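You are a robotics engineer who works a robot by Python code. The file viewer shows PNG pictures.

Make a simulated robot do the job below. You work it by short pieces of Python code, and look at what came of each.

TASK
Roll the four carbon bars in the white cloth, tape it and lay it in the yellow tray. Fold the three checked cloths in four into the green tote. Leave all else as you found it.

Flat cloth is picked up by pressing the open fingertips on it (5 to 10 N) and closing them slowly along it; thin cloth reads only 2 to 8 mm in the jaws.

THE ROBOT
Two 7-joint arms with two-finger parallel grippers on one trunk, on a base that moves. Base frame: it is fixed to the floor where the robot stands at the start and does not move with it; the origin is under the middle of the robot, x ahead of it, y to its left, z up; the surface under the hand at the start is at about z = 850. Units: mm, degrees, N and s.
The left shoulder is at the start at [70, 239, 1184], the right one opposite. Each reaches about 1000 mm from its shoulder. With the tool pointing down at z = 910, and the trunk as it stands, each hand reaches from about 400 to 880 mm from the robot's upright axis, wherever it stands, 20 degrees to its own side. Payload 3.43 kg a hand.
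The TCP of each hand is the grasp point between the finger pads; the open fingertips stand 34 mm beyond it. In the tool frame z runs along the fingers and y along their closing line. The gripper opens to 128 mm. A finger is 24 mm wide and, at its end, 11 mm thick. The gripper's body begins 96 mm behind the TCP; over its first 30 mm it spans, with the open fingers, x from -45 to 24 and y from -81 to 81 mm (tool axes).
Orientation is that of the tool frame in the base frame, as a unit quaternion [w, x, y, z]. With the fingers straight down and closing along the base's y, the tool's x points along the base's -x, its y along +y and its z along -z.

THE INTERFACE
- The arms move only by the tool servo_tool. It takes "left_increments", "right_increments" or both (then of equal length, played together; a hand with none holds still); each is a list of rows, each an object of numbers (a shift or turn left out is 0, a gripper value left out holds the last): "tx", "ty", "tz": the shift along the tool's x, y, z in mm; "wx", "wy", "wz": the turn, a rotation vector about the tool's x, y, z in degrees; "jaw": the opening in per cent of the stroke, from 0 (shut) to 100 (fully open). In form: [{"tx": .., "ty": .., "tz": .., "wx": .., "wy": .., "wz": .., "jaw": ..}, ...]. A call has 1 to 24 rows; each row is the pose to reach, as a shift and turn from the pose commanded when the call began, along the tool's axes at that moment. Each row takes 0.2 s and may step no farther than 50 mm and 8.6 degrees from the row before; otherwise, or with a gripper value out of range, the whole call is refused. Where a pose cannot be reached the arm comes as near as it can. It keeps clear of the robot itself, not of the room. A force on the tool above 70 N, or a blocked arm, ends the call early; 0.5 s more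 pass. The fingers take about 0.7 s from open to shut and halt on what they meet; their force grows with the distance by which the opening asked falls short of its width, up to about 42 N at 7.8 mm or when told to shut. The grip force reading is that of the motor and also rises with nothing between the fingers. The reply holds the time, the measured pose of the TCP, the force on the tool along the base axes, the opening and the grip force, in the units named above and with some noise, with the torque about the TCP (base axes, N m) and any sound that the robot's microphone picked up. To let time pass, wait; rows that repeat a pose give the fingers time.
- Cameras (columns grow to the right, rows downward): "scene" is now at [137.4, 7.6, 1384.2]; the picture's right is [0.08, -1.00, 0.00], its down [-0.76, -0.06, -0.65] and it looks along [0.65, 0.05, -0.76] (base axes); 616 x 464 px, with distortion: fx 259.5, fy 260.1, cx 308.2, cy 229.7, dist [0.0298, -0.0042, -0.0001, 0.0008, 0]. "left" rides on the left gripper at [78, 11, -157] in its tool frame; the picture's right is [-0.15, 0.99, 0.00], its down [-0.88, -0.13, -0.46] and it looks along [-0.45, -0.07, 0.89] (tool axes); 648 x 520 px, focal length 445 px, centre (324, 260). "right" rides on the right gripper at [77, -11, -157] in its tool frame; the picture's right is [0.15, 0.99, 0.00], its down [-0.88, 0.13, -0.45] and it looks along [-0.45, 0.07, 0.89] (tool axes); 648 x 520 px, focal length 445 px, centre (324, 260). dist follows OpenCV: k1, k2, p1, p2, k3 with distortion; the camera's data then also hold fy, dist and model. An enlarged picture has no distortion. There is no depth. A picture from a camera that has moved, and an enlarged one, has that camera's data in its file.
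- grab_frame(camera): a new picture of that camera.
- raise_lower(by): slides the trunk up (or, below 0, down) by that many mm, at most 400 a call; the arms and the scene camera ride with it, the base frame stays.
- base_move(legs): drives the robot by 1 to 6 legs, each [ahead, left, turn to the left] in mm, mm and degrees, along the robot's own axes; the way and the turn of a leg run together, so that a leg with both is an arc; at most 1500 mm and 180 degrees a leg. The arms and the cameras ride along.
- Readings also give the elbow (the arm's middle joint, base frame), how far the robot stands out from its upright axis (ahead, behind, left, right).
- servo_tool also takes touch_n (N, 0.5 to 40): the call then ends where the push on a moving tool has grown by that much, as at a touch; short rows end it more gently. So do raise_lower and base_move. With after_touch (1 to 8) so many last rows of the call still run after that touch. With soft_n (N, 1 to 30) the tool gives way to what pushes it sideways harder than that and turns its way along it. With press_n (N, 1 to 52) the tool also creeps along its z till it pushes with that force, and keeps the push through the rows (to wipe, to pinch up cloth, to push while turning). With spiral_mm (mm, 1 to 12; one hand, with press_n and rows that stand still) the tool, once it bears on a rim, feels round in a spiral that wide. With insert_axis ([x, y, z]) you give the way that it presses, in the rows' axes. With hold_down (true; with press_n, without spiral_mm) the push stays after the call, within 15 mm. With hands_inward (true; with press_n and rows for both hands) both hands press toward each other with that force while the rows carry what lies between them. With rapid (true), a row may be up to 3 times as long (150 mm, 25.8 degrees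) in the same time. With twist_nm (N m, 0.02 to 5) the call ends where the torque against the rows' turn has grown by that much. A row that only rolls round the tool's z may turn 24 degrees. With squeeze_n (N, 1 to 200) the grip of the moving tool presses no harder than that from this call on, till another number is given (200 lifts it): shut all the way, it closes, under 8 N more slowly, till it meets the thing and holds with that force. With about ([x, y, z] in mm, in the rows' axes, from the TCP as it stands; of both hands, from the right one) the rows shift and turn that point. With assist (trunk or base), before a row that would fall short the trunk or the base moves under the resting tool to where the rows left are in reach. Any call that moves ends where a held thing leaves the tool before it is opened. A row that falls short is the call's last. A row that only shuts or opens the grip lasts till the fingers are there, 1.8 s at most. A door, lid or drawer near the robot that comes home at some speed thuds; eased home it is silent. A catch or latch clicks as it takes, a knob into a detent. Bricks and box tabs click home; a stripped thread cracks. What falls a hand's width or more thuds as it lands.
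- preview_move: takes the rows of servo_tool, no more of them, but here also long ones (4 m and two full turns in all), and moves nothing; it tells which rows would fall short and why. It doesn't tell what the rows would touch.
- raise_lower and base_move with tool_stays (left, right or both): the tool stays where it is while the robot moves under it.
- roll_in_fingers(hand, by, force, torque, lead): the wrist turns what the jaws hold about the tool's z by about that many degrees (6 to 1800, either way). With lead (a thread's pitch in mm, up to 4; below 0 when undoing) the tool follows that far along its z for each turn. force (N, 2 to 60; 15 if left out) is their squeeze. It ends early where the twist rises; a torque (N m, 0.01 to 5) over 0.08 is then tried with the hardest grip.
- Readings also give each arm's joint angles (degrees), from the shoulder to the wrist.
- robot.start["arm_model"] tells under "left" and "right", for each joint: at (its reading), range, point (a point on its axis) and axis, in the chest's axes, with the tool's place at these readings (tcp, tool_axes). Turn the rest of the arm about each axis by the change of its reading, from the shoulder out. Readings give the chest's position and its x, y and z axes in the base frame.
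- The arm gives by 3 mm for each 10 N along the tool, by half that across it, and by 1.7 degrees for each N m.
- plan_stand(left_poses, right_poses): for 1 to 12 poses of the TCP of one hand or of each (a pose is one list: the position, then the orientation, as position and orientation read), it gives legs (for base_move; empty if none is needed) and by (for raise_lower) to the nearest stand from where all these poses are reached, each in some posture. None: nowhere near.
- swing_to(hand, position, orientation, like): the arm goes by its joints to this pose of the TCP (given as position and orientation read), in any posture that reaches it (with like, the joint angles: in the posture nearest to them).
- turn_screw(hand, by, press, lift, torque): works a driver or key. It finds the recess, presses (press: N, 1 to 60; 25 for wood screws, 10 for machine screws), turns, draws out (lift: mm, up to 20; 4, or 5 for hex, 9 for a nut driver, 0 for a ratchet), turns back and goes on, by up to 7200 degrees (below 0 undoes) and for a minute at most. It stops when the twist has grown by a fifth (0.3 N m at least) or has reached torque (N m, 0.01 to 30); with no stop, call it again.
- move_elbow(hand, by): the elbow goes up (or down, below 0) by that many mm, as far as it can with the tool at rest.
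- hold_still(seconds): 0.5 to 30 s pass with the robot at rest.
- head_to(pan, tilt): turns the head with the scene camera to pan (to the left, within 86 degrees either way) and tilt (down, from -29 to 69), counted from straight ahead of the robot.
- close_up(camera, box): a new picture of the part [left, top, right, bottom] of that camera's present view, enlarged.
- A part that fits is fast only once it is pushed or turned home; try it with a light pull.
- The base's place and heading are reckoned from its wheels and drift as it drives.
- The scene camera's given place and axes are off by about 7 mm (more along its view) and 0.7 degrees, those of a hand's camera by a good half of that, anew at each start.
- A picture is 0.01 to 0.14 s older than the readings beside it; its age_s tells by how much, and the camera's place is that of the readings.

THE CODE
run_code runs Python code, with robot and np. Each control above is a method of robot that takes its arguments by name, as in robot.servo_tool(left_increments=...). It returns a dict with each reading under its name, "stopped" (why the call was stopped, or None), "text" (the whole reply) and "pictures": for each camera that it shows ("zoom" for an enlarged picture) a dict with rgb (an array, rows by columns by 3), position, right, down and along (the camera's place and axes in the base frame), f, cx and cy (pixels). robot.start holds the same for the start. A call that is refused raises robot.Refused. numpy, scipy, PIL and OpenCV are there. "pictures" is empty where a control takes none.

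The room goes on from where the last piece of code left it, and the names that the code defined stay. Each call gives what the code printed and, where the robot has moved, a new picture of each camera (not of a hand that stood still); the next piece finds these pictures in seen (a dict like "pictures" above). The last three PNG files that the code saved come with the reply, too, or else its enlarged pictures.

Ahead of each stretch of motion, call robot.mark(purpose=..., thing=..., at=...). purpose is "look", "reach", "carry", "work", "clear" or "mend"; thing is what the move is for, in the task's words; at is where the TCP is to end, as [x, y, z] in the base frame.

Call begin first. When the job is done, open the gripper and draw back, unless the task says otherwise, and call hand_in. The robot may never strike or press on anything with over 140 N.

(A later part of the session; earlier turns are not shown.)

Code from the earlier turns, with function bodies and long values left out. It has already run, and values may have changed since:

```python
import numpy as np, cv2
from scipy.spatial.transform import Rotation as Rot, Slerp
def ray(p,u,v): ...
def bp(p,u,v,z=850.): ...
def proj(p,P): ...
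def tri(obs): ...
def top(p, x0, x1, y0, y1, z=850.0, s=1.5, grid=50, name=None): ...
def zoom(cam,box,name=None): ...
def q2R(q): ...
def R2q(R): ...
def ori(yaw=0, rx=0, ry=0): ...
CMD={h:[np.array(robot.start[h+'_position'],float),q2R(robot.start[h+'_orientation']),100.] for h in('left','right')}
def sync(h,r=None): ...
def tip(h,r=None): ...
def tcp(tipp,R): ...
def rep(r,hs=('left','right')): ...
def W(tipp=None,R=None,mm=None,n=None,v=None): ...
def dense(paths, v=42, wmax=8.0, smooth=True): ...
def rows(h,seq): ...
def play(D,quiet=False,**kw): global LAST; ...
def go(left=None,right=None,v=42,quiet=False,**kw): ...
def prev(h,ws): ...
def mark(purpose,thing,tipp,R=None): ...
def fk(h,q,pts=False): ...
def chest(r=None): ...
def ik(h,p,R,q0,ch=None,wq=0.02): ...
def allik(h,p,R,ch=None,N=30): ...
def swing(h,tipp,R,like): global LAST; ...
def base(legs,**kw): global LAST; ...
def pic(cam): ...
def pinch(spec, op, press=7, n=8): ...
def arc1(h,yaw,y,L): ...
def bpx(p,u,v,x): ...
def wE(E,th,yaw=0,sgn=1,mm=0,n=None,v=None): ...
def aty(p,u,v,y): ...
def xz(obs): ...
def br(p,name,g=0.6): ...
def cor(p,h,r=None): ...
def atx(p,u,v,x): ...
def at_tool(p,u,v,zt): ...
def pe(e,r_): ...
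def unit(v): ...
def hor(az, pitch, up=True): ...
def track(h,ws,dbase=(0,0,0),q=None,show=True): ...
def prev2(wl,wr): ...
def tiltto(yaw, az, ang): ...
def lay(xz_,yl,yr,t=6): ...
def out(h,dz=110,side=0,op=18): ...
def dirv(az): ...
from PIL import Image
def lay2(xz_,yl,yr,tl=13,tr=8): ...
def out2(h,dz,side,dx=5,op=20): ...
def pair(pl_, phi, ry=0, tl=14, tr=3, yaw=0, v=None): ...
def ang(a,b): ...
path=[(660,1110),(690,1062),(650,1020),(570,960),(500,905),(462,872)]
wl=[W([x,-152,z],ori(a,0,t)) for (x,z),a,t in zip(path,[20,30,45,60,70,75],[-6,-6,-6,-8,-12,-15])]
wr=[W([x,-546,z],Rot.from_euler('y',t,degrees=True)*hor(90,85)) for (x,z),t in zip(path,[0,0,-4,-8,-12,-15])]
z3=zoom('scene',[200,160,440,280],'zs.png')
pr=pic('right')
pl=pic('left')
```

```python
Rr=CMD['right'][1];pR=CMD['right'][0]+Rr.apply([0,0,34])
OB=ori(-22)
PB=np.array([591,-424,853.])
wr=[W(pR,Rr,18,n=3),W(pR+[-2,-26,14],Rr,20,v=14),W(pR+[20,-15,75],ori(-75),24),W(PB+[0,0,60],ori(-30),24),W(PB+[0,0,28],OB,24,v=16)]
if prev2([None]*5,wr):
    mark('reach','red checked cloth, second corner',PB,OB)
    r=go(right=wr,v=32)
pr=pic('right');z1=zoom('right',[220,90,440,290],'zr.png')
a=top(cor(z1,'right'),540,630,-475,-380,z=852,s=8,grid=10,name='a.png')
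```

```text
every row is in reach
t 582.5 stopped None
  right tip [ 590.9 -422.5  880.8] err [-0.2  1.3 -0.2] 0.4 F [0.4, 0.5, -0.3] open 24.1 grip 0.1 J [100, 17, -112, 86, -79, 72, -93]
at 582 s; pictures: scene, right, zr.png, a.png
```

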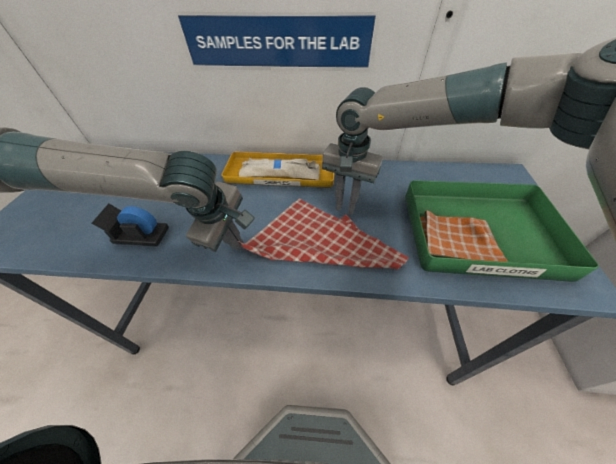

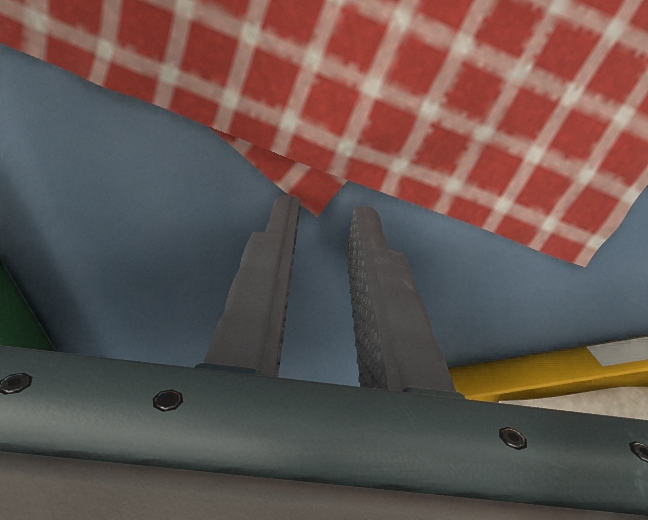

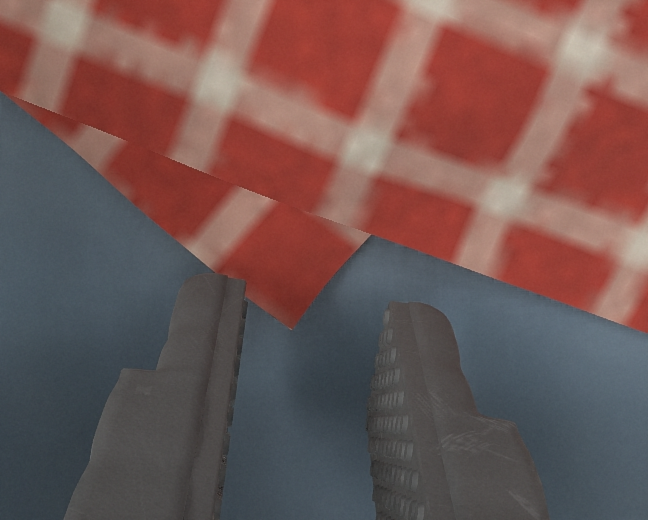

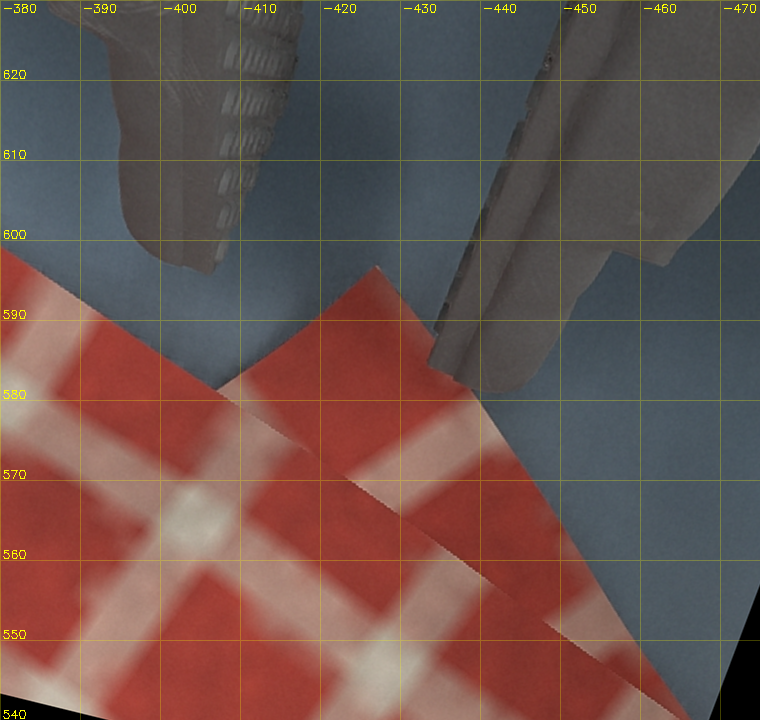

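```python
def pinch2(spec,press=7,n=6,**kw):
    P={}
    for h,d in spec.items():
        p0=CMD[h][0]+CMD[h][1].apply([0,0,34])
        P[h]=[W(n=3),W(p0+np.array(d,float),None,0,n=n),W(n=2)]
    r=play(dense(P),press_n=press,**kw)
    for h in spec: sync(h,r);CMD[h][2]=0
    return r
OB=ori(-35);PB=np.array([581,-434.3,853.])
mark('reach','red checked cloth, second corner',PB,OB)
r=go(right=[W(PB+[0,0,10],OB,26,v=14),W(PB,OB,26,v=6)])
z1=zoom('right',[220,110,440,310],'zr0.png')
r=pinch2({'right':[0,0,0]},press=7,n=4,squeeze_n=14)
z1=zoom('right',[220,110,440,310],'zr.png')
```

```text
t 584.0 stopped None
  right tip [ 581.1 -433.3  852.9] err [ 0.2  1.  -0.1] 0.2 F [-0.1, -0.8, 1.0] open 25.9 grip 0.1 J [99, 18, -115, 88, -80, 68, -79]
t 591.8 stopped None
  right tip [ 581.4 -432.8  852.2] err [ 0.4  1.4 -0.8] 0.2 F [-1.0, -0.5, 7.0] open 0.0 grip 2.7 J [99, 18, -115, 88, -80, 68, -79]
at 592 s; pictures: scene, right, zr0.png, zr.png
```

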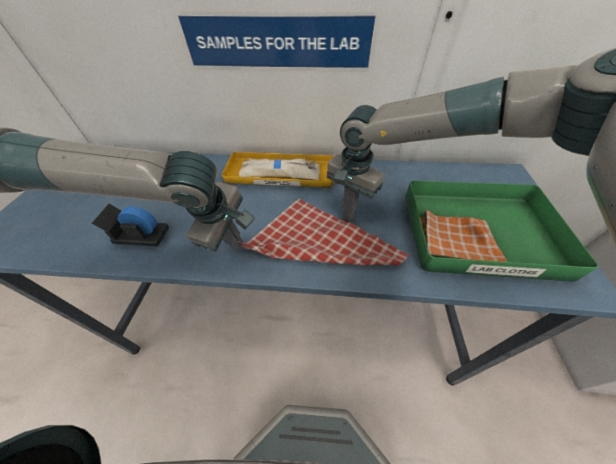

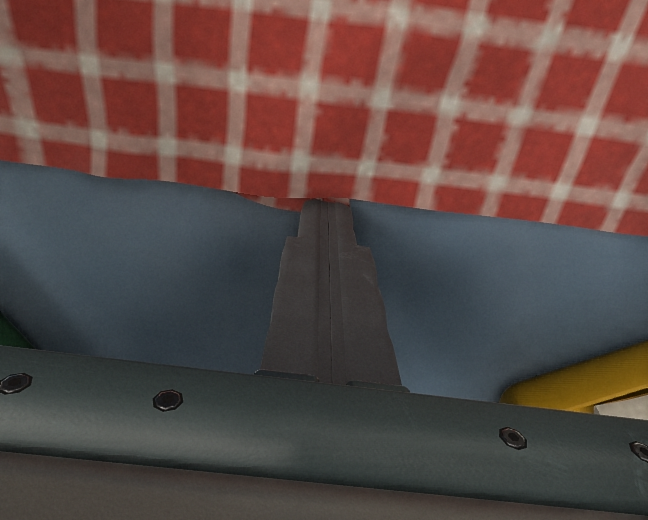

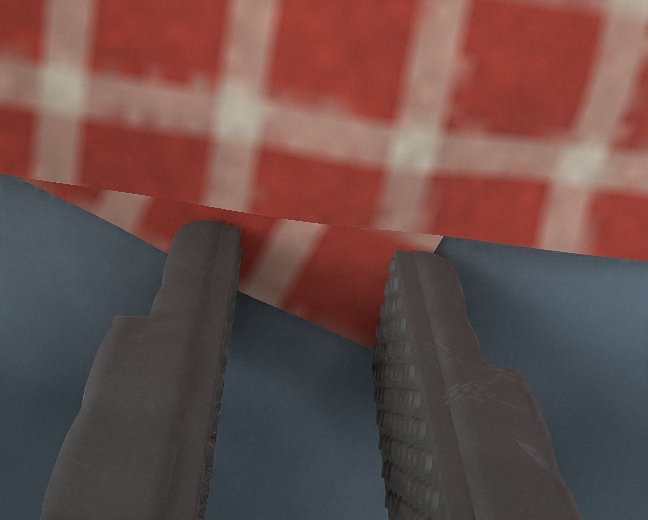

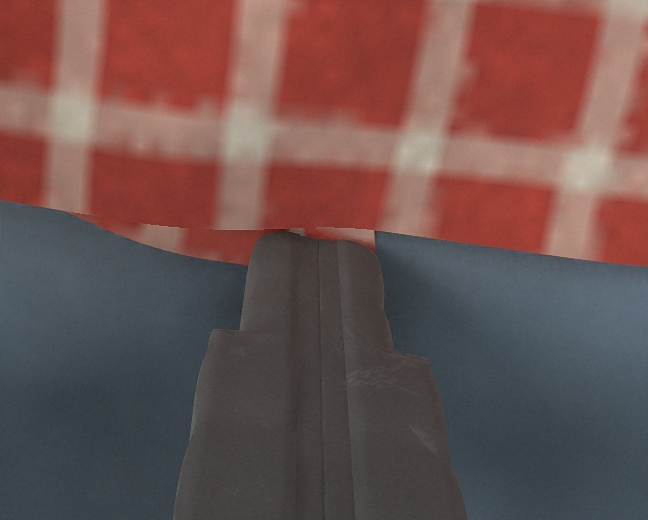

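```python
p=tip('right')
q=p+np.array([44,-10,0])
mark('mend','red checked cloth, draw the corner out',q,OB)
r=go(right=[W(q,OB,n=6)],press_n=6)
sync('right')
z1=zoom('right',[150,40,510,330],'zr.png')
```

```text
t 593.5 stopped None
  right tip [ 623.7 -441.1  852.2] err [-1.6  1.5 -0. ] 0.4 F [-3.2, 1.7, 7.5] open 0.0 grip 0.8 J [97, 16, -113, 78, -78, 70, -87]
at 594 s; pictures: scene, right, zr.png
```

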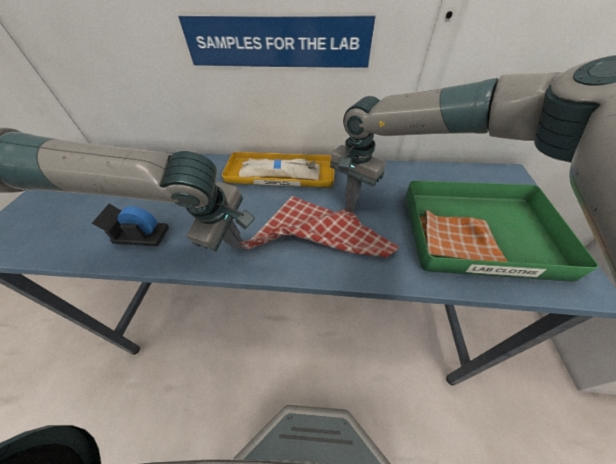

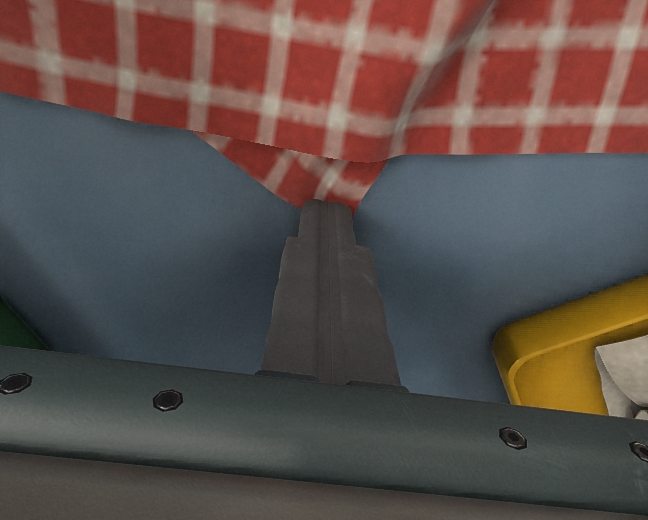

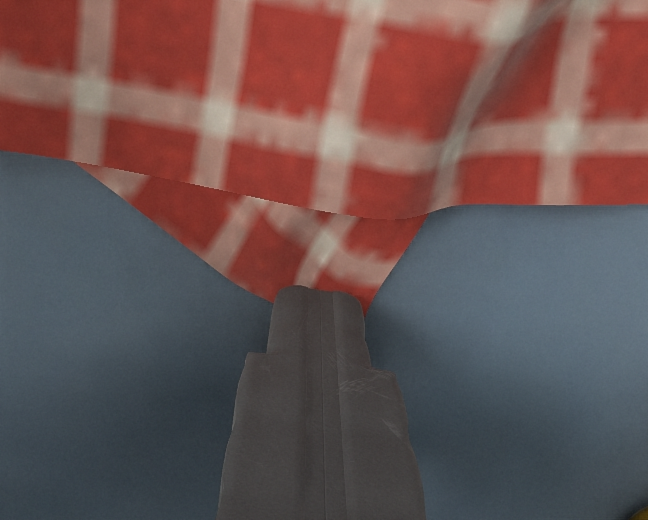

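```python
p=tip('right')
mark('reach','red checked cloth, second corner',p+[-14,2,0],OB)
r=go(right=[W(p+[0,0,10],OB,0,v=8),W(p+[-10,2,24],OB,38,n=4)],squeeze_n=14)
z1=zoom('right',[190,50,470,290],'zr.png')
a=top(cor(z1,'right'),550,670,-500,-380,z=852,s=7,grid=10,name='a.png')
```

```text
t 595.4 stopped None
  right tip [ 615.4 -441.4  873.7] err [ 1.5 -2.2 -2.5] 0.5 F [-0.3, -0.5, 0.9] open 38.1 grip 0.2 J [99, 17, -113, 81, -78, 72, -86]
at 595 s; pictures: scene, right, zr.png, a.png
```

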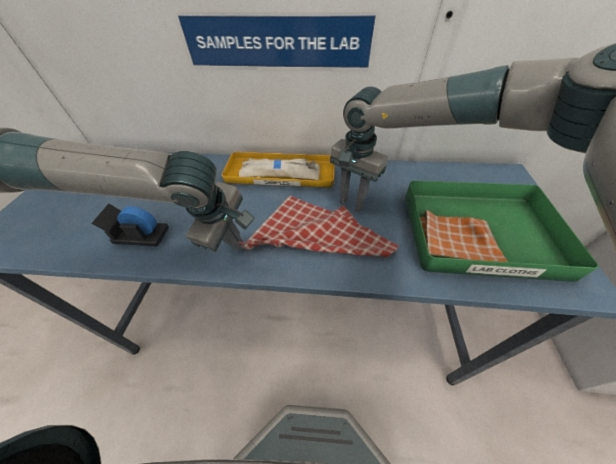

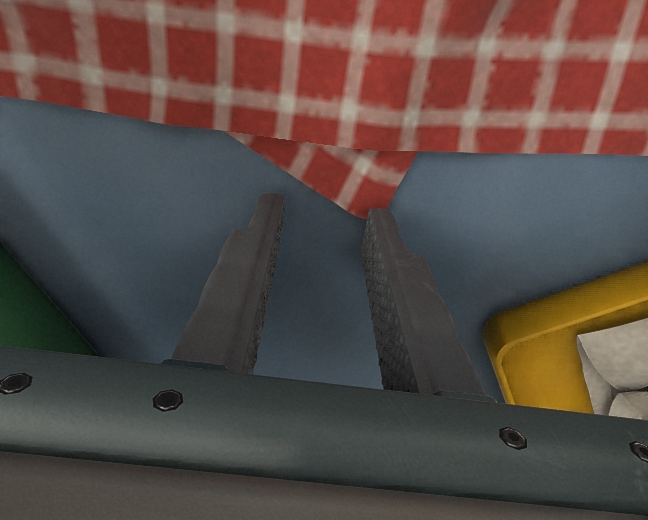

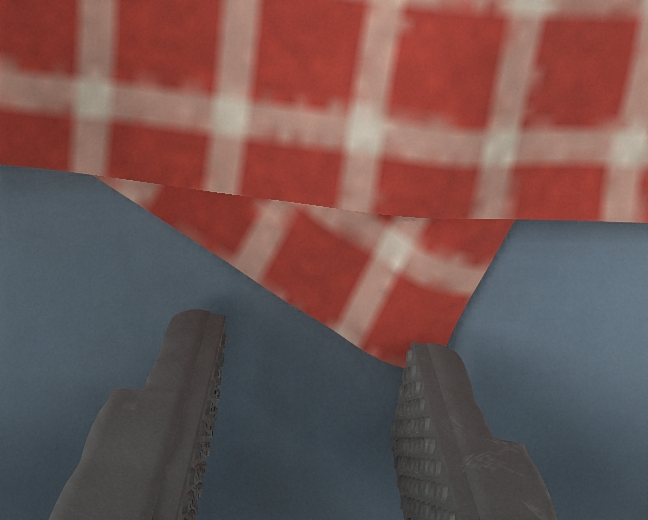

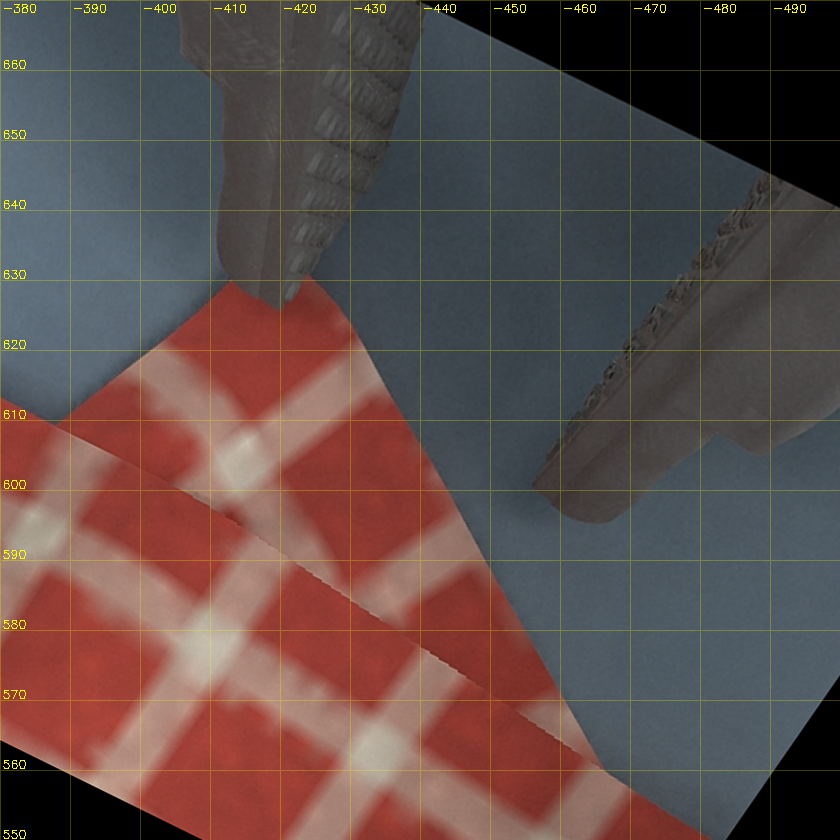

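```python
OB=ori(-42);PB=np.array([607,-430.3,853.])
sync('right');CMD['right'][2]=38/1.28
mark('reach','red checked cloth, second corner',PB,OB)
r=go(right=[W(PB+[0,0,9],OB,38,v=12),W(PB,OB,38,v=6)])
z1=zoom('right',[200,100,460,320],'zr0.png')
r=pinch2({'right':[-4,-4.5,0]},press=7,n=6)
z1=zoom('right',[220,110,440,310],'zr.png')
```

```text
t 596.7 stopped None
  right tip [ 607.  -429.5  853.2] err [0.  0.9 0.2] 0.1 F [0.1, -0.5, 0.9] open 38.1 grip 0.2 J [98, 16, -114, 82, -79, 70, -76]
t 600.4 stopped None
  right tip [ 602.8 -433.   852.2] err [-0.3  1.8 -0.8] 0.3 F [1.0, 1.1, 6.9] open 2.6 grip 14.2 J [98, 17, -114, 83, -80, 70, -76]
at 600 s; pictures: scene, right, zr0.png, zr.png
```

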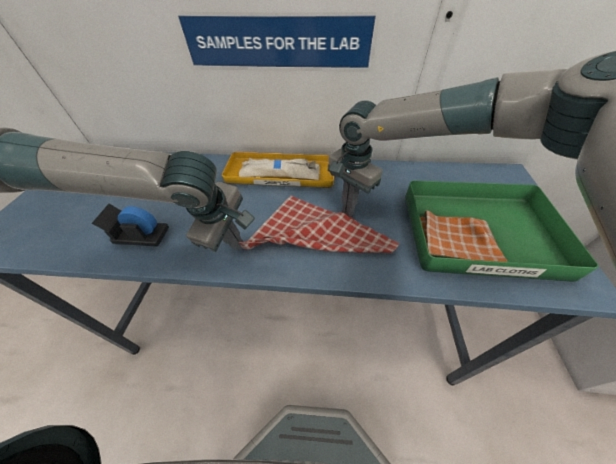

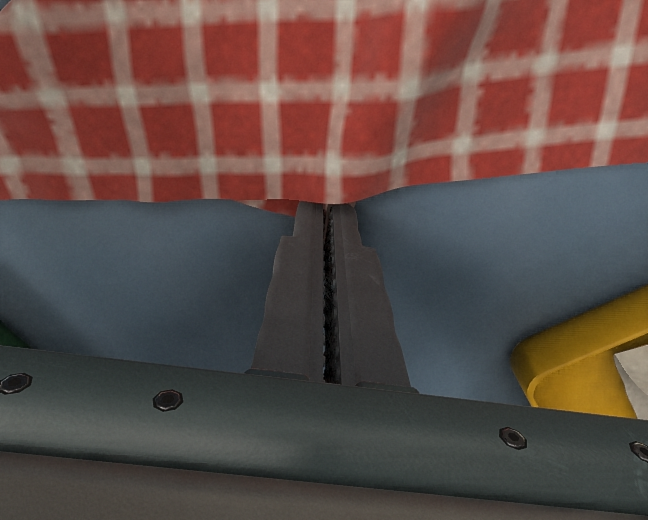

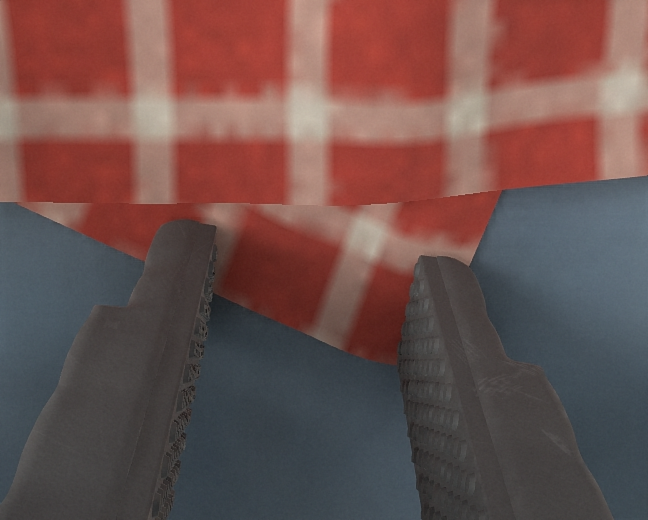

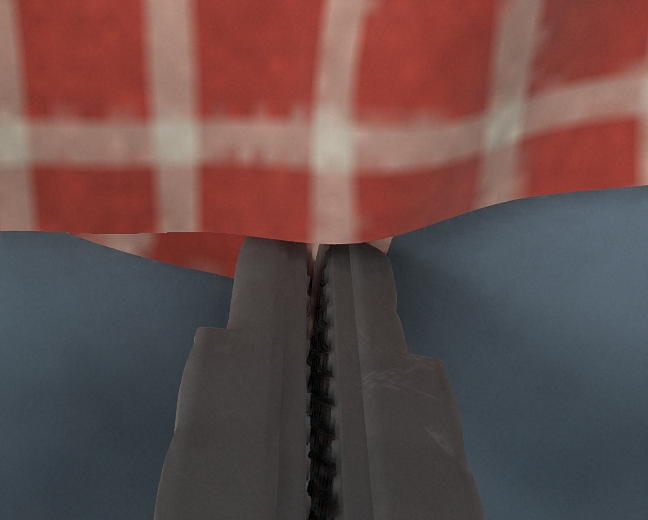

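```python
CMD['left'][2]=0;CMD['right'][2]=0
wl=[W([472,-165,905],ori(73,0,-13),v=14),W([490,-172,1010],ori(72,0,-8)),W([535,-185,1150],ori(70,0,-6)),W([622,-292,1168],ori(45,0,-10)),W([680,-462,1160],ori(0,0,-15))]
wr=[W([601,-431,892],ori(-44),v=14),W([588,-436,1005],ori(-58)),W([558,-465,1150],ori(-80)),W([452,-512,1168],ori(-124)),W([398,-462,1160],ori(-173,0,-5))]
for a,b in zip(wl,wr): print(np.linalg.norm(a['p']-b['p']).round())
if prev2(wl,wr):
    mark('work','red checked cloth, spread its edge',wr[-1]['p'],wr[-1]['R'])
    r=go(left=wl,right=wr,v=32)
z4=zoom('scene',[290,50,490,290],'zs2.png')
```

```text
296.0
282.0
281.0
278.0
282.0
every row is in reach
t 608.2 stopped None
  left tip [ 678.3 -462.8 1159.8] err [-1.7 -1.  -0.2] 0.3 F [-0.7, -0.4, 0.3] open 1.9 grip 41.6 J [112, -6, -91, 49, 95, -93, 56]
  right tip [ 398.1 -463.6 1157.7] err [ 0.5 -1.8 -2.3] 0.7 F [0.6, -0.7, 0.3] open 2.6 grip 14.0 J [148, 24, -123, 118, -47, 68, 63]
at 608 s; pictures: scene, right, left, zs2.png
```

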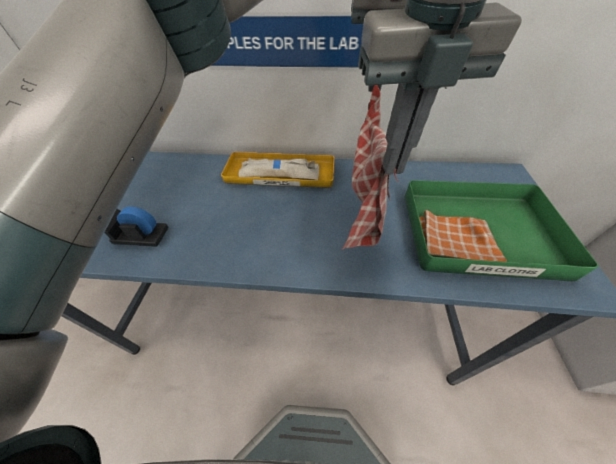

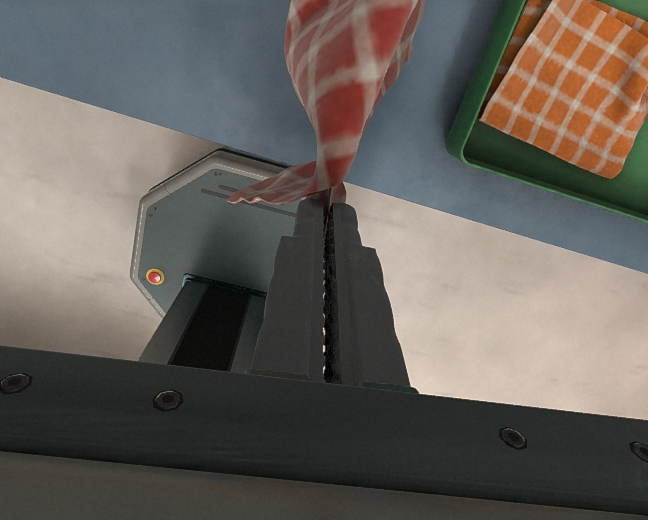

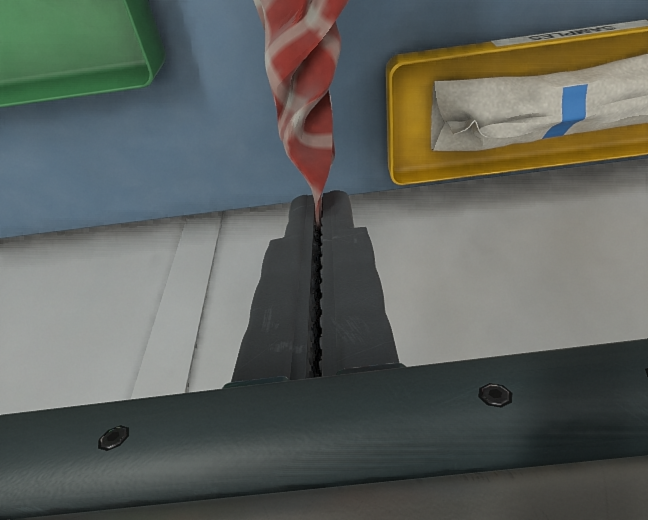

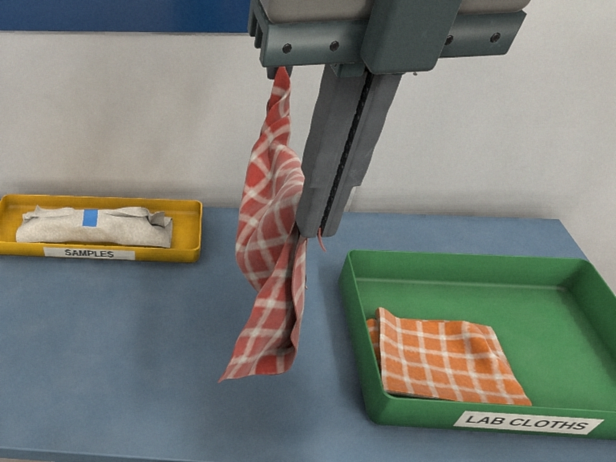

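```python
z4=zoom('scene',[335,75,410,255],'zs2.png');z2=zoom('left',[190,0,420,230],'zl.png');z1=zoom('right',[200,0,460,240],'zr.png')
```

```text
at 610 s; pictures: zs2.png, zl.png, zr.png
```

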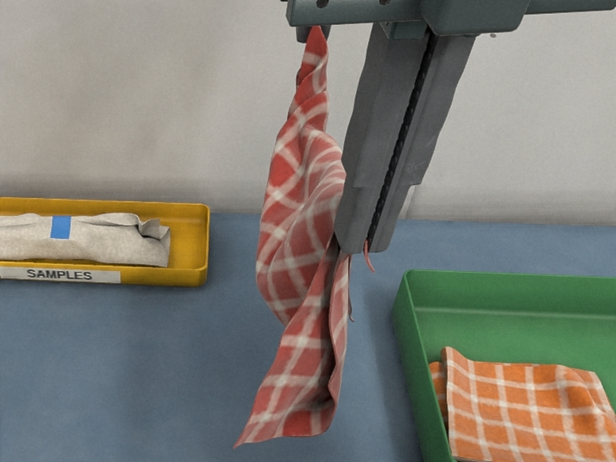

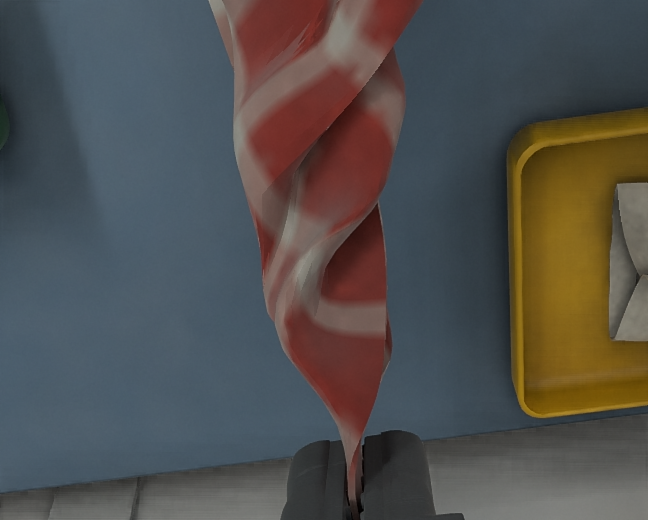

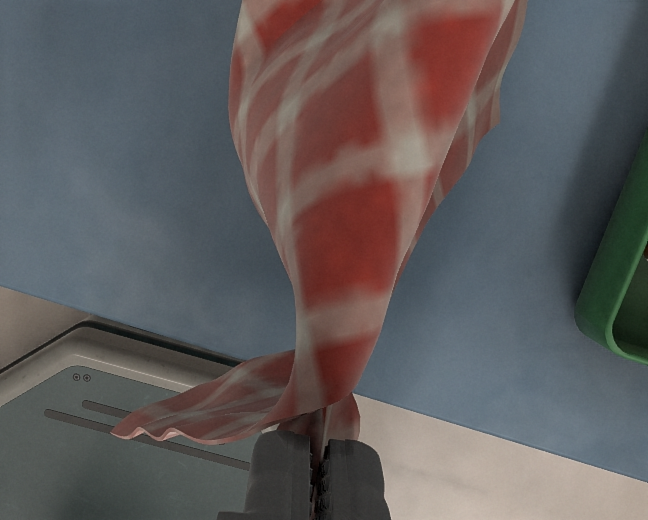

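```python
wl=[W([600,-410,1320],ori(-22,0,-8)),W([545,-370,1375],tiltto(-90,255,20)),W([510,-370,1370],tiltto(-155,300,20)),W([440,-340,1290],tiltto(-176,335,10)),W([398,-290,1160],ori(-178,0,-3))]
wr=[W([440,-500,1140],hor(32,62)),W([510,-510,1145],hor(76,47)),W([585,-495,1145],hor(120,58)),W([655,-420,1150],ori(-22,0,-3)),W([680,-290,1160],ori(4,0,-15))]
for a,b in zip(wl,wr): print(np.linalg.norm(a['p']-b['p']).round())
print(prev2(wl,wr))
print([j['range'] for j in robot.start['arm_model']['right']['joints']] if 'joints' in robot.start['arm_model']['right'] else robot.start['arm_model']['right'].keys())
```

```text
257.0
272.0
268.0
269.0
282.0
every row is in reach
True
dict_keys(['at', 'range', 'point', 'axis', 'slides', 'tcp', 'tool_axes'])
at 610 s; pictures: scene
```

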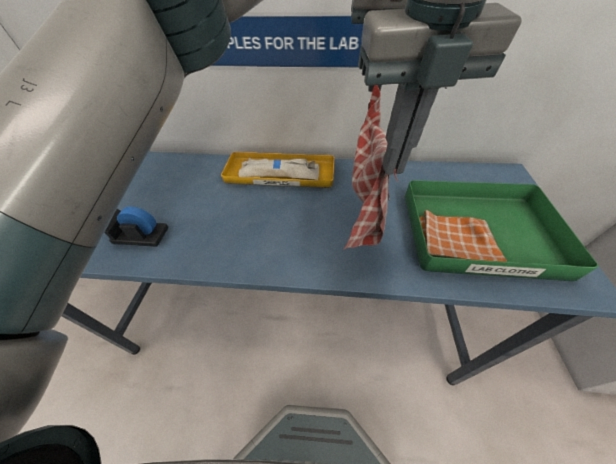

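```python
mark('mend','red checked cloth, untwist its edge',wr[-1]['p'],wr[-1]['R'])
r=go(left=wl[:3],right=wr[:3],v=32)
z4=zoom('scene',[280,0,480,260],'zs2.png')
```

```text
t 616.2 stopped None
  left tip [ 507.9 -370.2 1369.9] err [-2.2 -0.3 -0. ] 0.3 F [-0.4, 1.1, 0.4] open 1.9 grip 42.2 J [124, 17, -72, 76, 114, -102, -83]
  right tip [ 587.  -496.3 1142.3] err [ 2.  -1.3 -2.7] 0.1 F [0.3, 0.4, 0.6] open 2.6 grip 14.7 J [110, 30, -100, 68, -42, 93, -80]
at 616 s; pictures: scene, right, left, zs2.png
```

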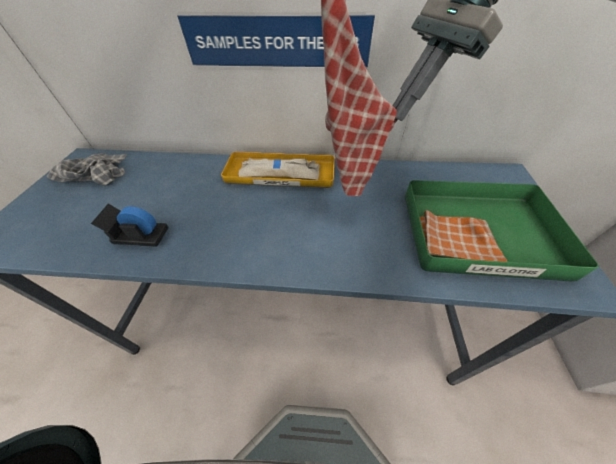

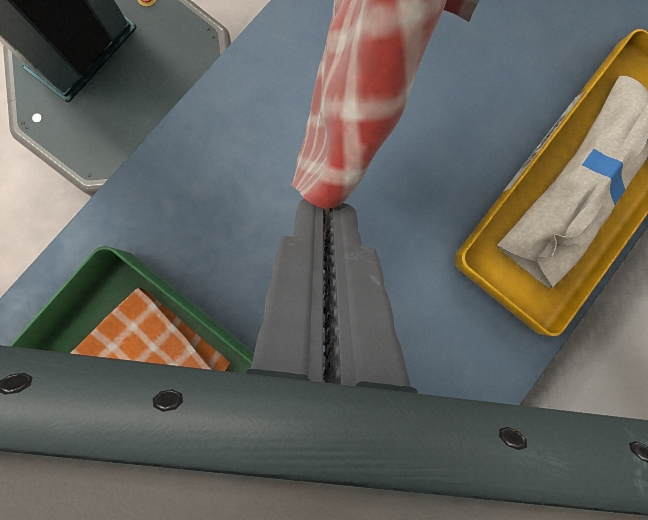

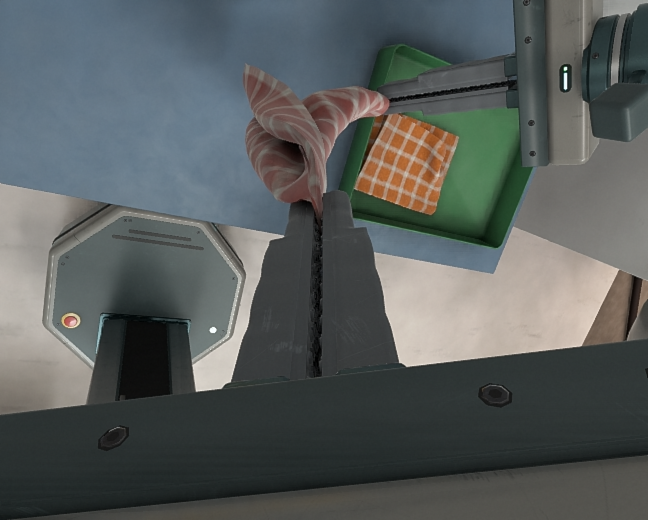

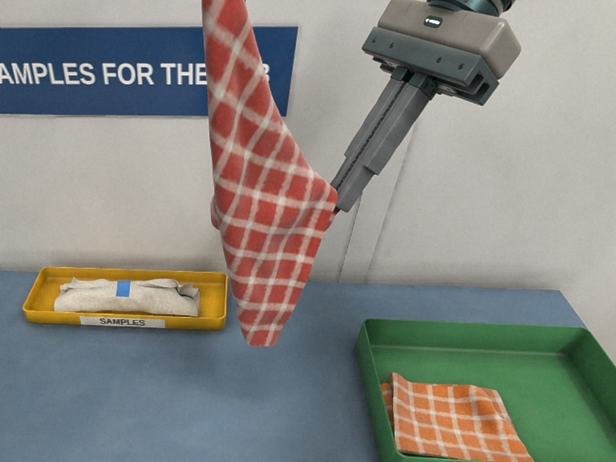

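```python
r=go(left=wl[3:],right=wr[3:],v=32)
z4=zoom('scene',[170,50,400,290],'zs2.png')
```

```text
t 620.8 stopped None
  left tip [ 397.  -288.8 1158.6] err [-1.   1.2 -1.4] 0.1 F [-0.2, 0.4, 0.7] open 1.9 grip 41.5 J [118, 28, -84, 115, 118, -96, -87]
  right tip [ 681.6 -291.1 1156.2] err [ 1.8 -1.  -3.7] 0.5 F [-0.6, 0.3, 0.6] open 2.6 grip 14.2 J [116, -3, -101, 53, -74, 88, -129]
at 621 s; pictures: scene, right, left, zs2.png
```

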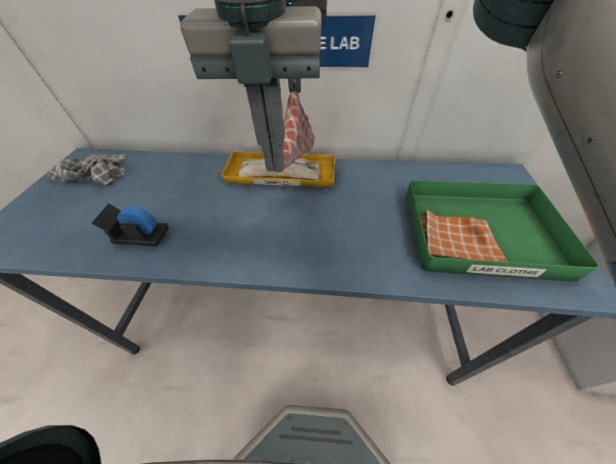

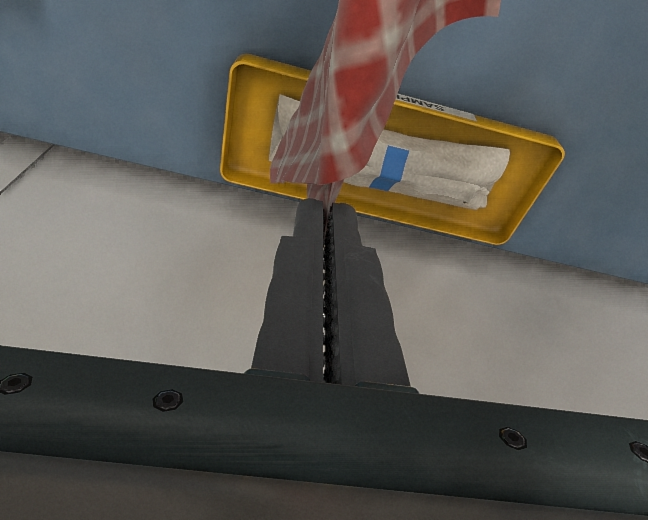

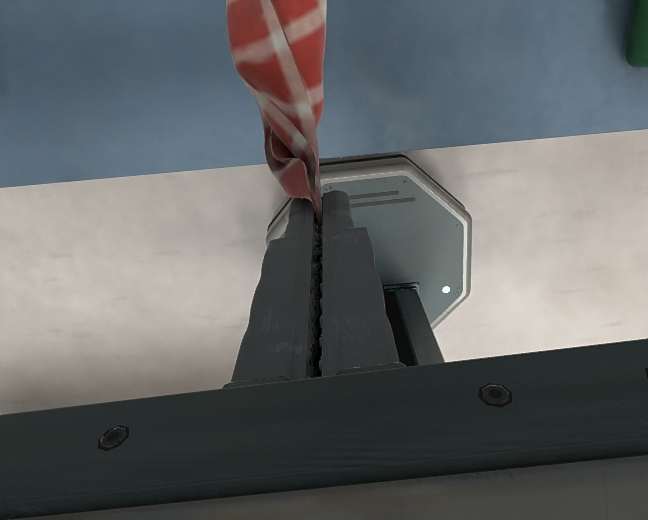

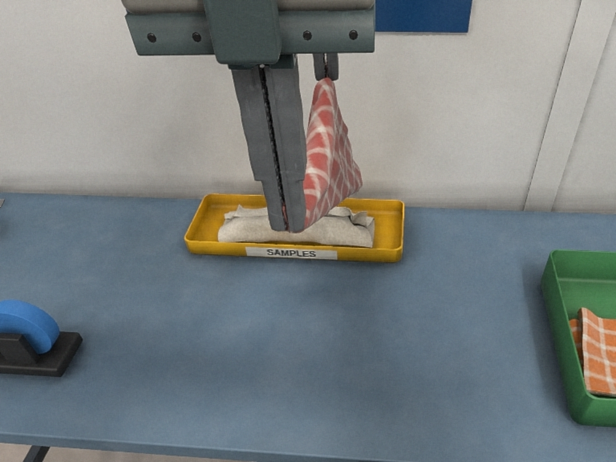

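```python
z4=zoom('scene',[265,80,335,180],'zs2.png');z2=zoom('left',[190,0,420,230],'zl.png');z1=zoom('right',[240,0,520,230],'zr.png')
```

```text
at 622 s; pictures: zs2.png, zl.png, zr.png
```

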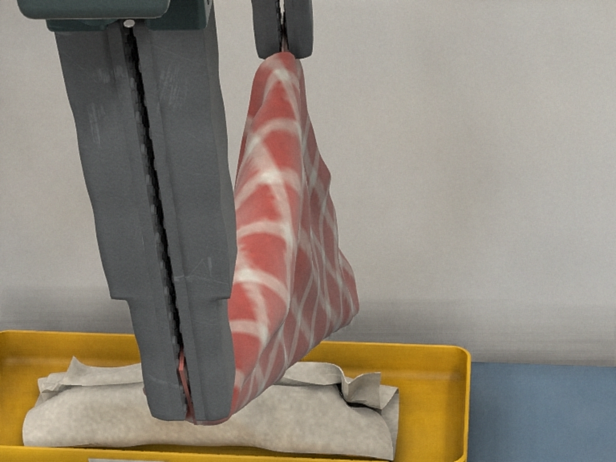

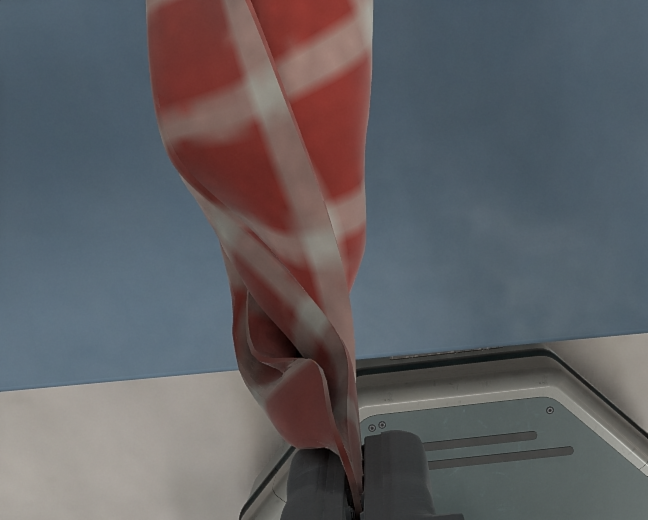

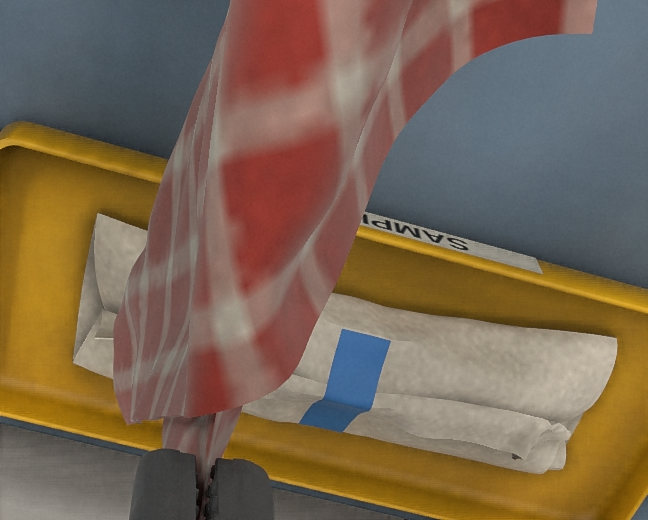

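```python
wl=[W([470,-325,1150],hor(-8,62)),W([555,-368,1145],hor(-24,32))]
wr=[W([675,-350,1320],ori(-4,0,-20)),W([640,-410,1392],ori(-20,0,-25))]
for a,b in zip(wl,wr): print(np.linalg.norm(a['p']-b['p']).round())
if prev2(wl,wr):
    mark('mend','red checked cloth, slide the flap off',wr[-1]['p'],wr[-1]['R'])
    r=go(left=wl,right=wr,v=36)
z4=zoom('scene',[270,0,450,230],'zs2.png')
```

```text
267.0
265.0
every row is in reach
t 625.0 stopped None
  left tip [ 554.3 -367.8 1143.4] err [-0.8  0.3 -1.6] 0.3 F [-1.7, 1.1, 0.4] open 1.9 grip 41.8 J [108, 30, -93, 132, 47, -77, -92]
  right tip [ 643.  -411.6 1387.9] err [ 3.2 -1.5 -4. ] 0.4 F [-0.6, 0.4, -0.7] open 2.6 grip 14.3 J [134, 8, -98, 56, -71, 96, -113]
at 625 s; pictures: scene, right, left, zs2.png
```

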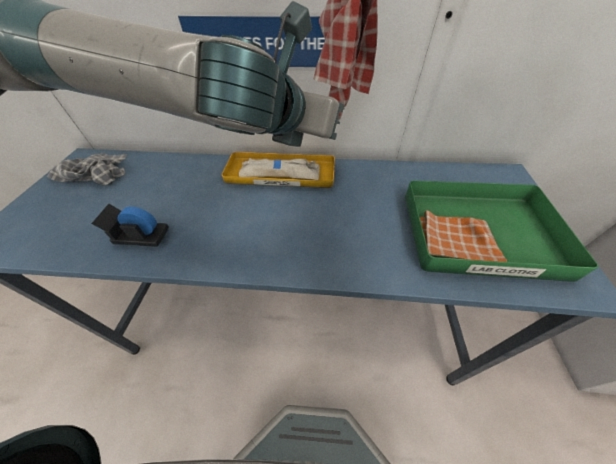

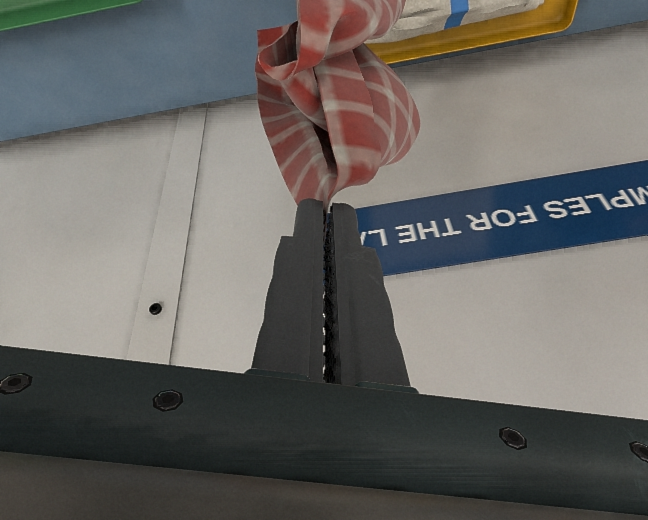

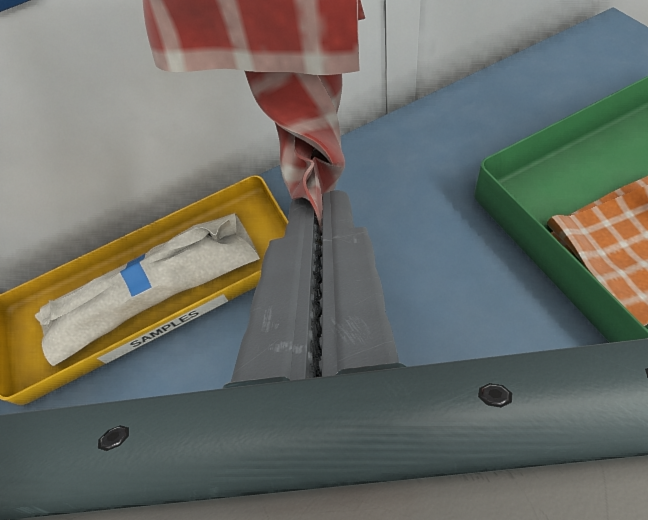

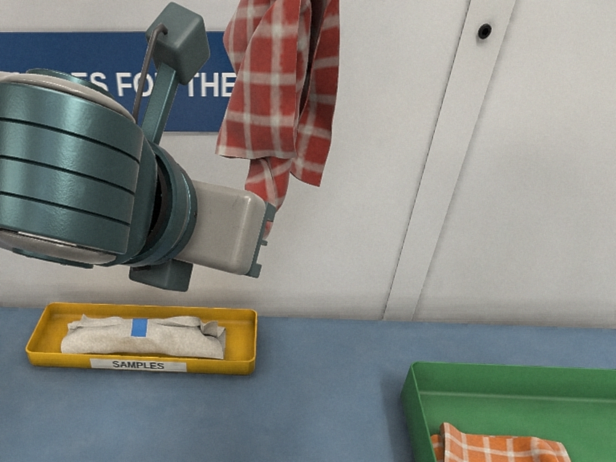

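```python
Rl=CMD['left'][1];pL=CMD['left'][0]+Rl.apply([0,0,34])
wl=[W(pL,Rl,26,n=2),W(pL+Rl.apply([-8,0,-45]),Rl,34,v=20),W([480,-330,1130],hor(-26,40),34)]
wr=[None,None,W([625,-440,1345],ori(-20,0,-20))]
if prev2(wl,wr):
    mark('mend','red checked cloth, let it hang',wl[-1]['p'],wl[-1]['R'])
    r=go(left=wl,right=wr,v=32)
```

```text
every row is in reach
t 630.6 stopped None
  left tip [ 479.3 -328.9 1128.9] err [-0.9  1.2 -1.3] 0.5 F [-0.7, 1.0, 1.3] open 34.0 grip 0.1 J [112, 35, -90, 142, 60, -79, -91]
  right tip [ 626.6 -441.4 1341.4] err [ 1.8 -1.5 -3.5] 0.4 F [-0.3, 0.1, 0.0] open 2.6 grip 14.1 J [133, 14, -100, 65, -68, 95, -110]
at 631 s; pictures: scene, right, left
```

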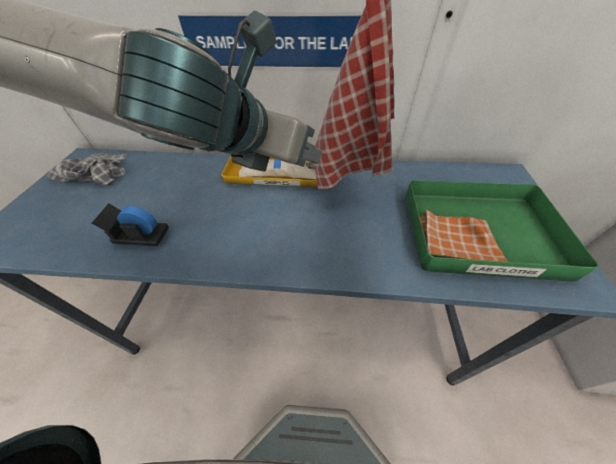

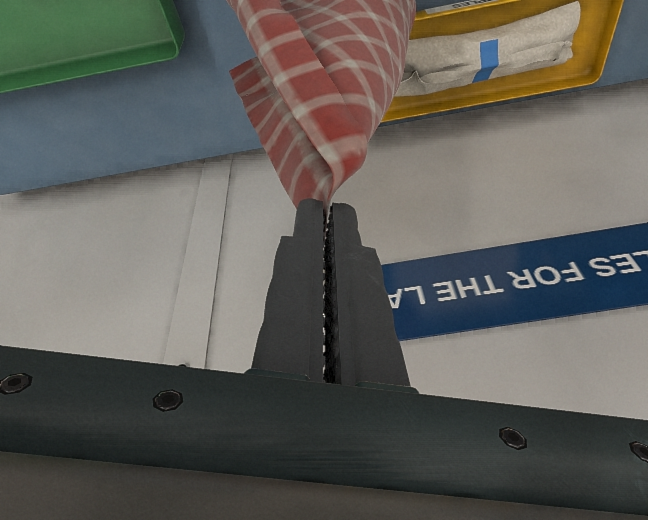

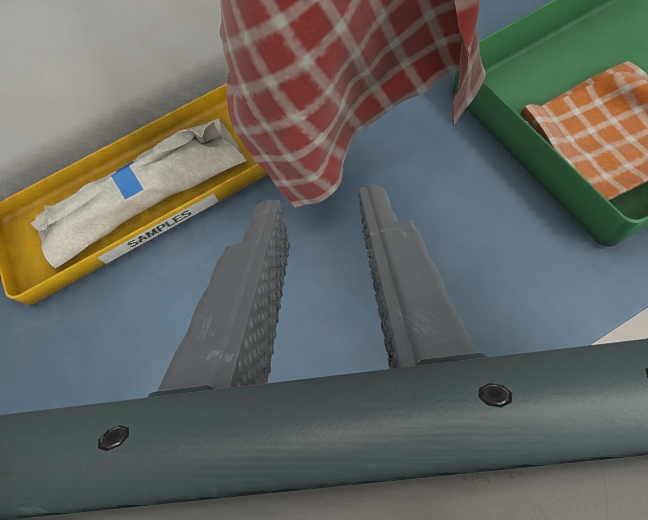

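```python
z4=zoom('scene',[280,0,460,230],'zs2.png');pr=pic('right');pl=pic('left')
Image.fromarray(np.hstack([pl['rgb'],pr['rgb']])).save('lr.png')
```

```text
at 633 s; pictures: zs2.png, lr.png
```

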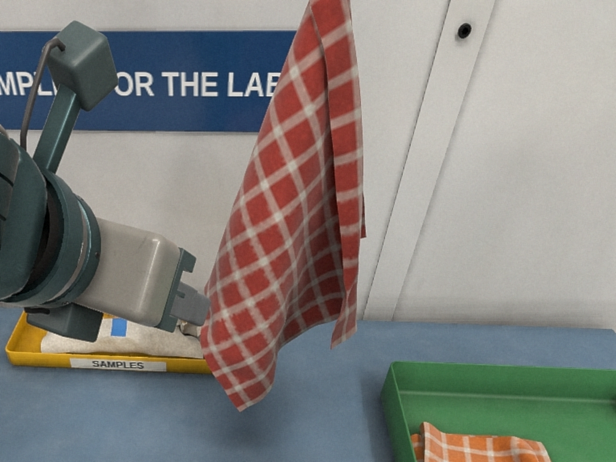

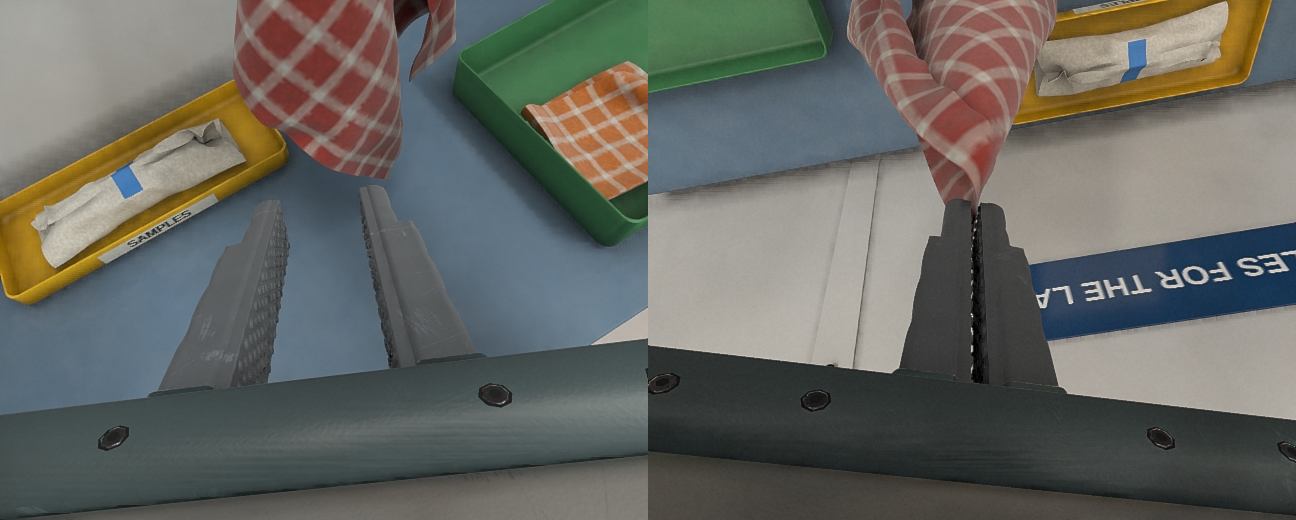

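```python
import time
time.sleep(2.2)
z4=zoom('scene',[320,70,430,200],'zs2.png');z2=zoom('left',[300,0,520,180],'zl.png');pr=pic('right')
Image.fromarray(pr['rgb']).save('r.png')
```

```text
at 636 s; pictures: zs2.png, zl.png, r.png
```

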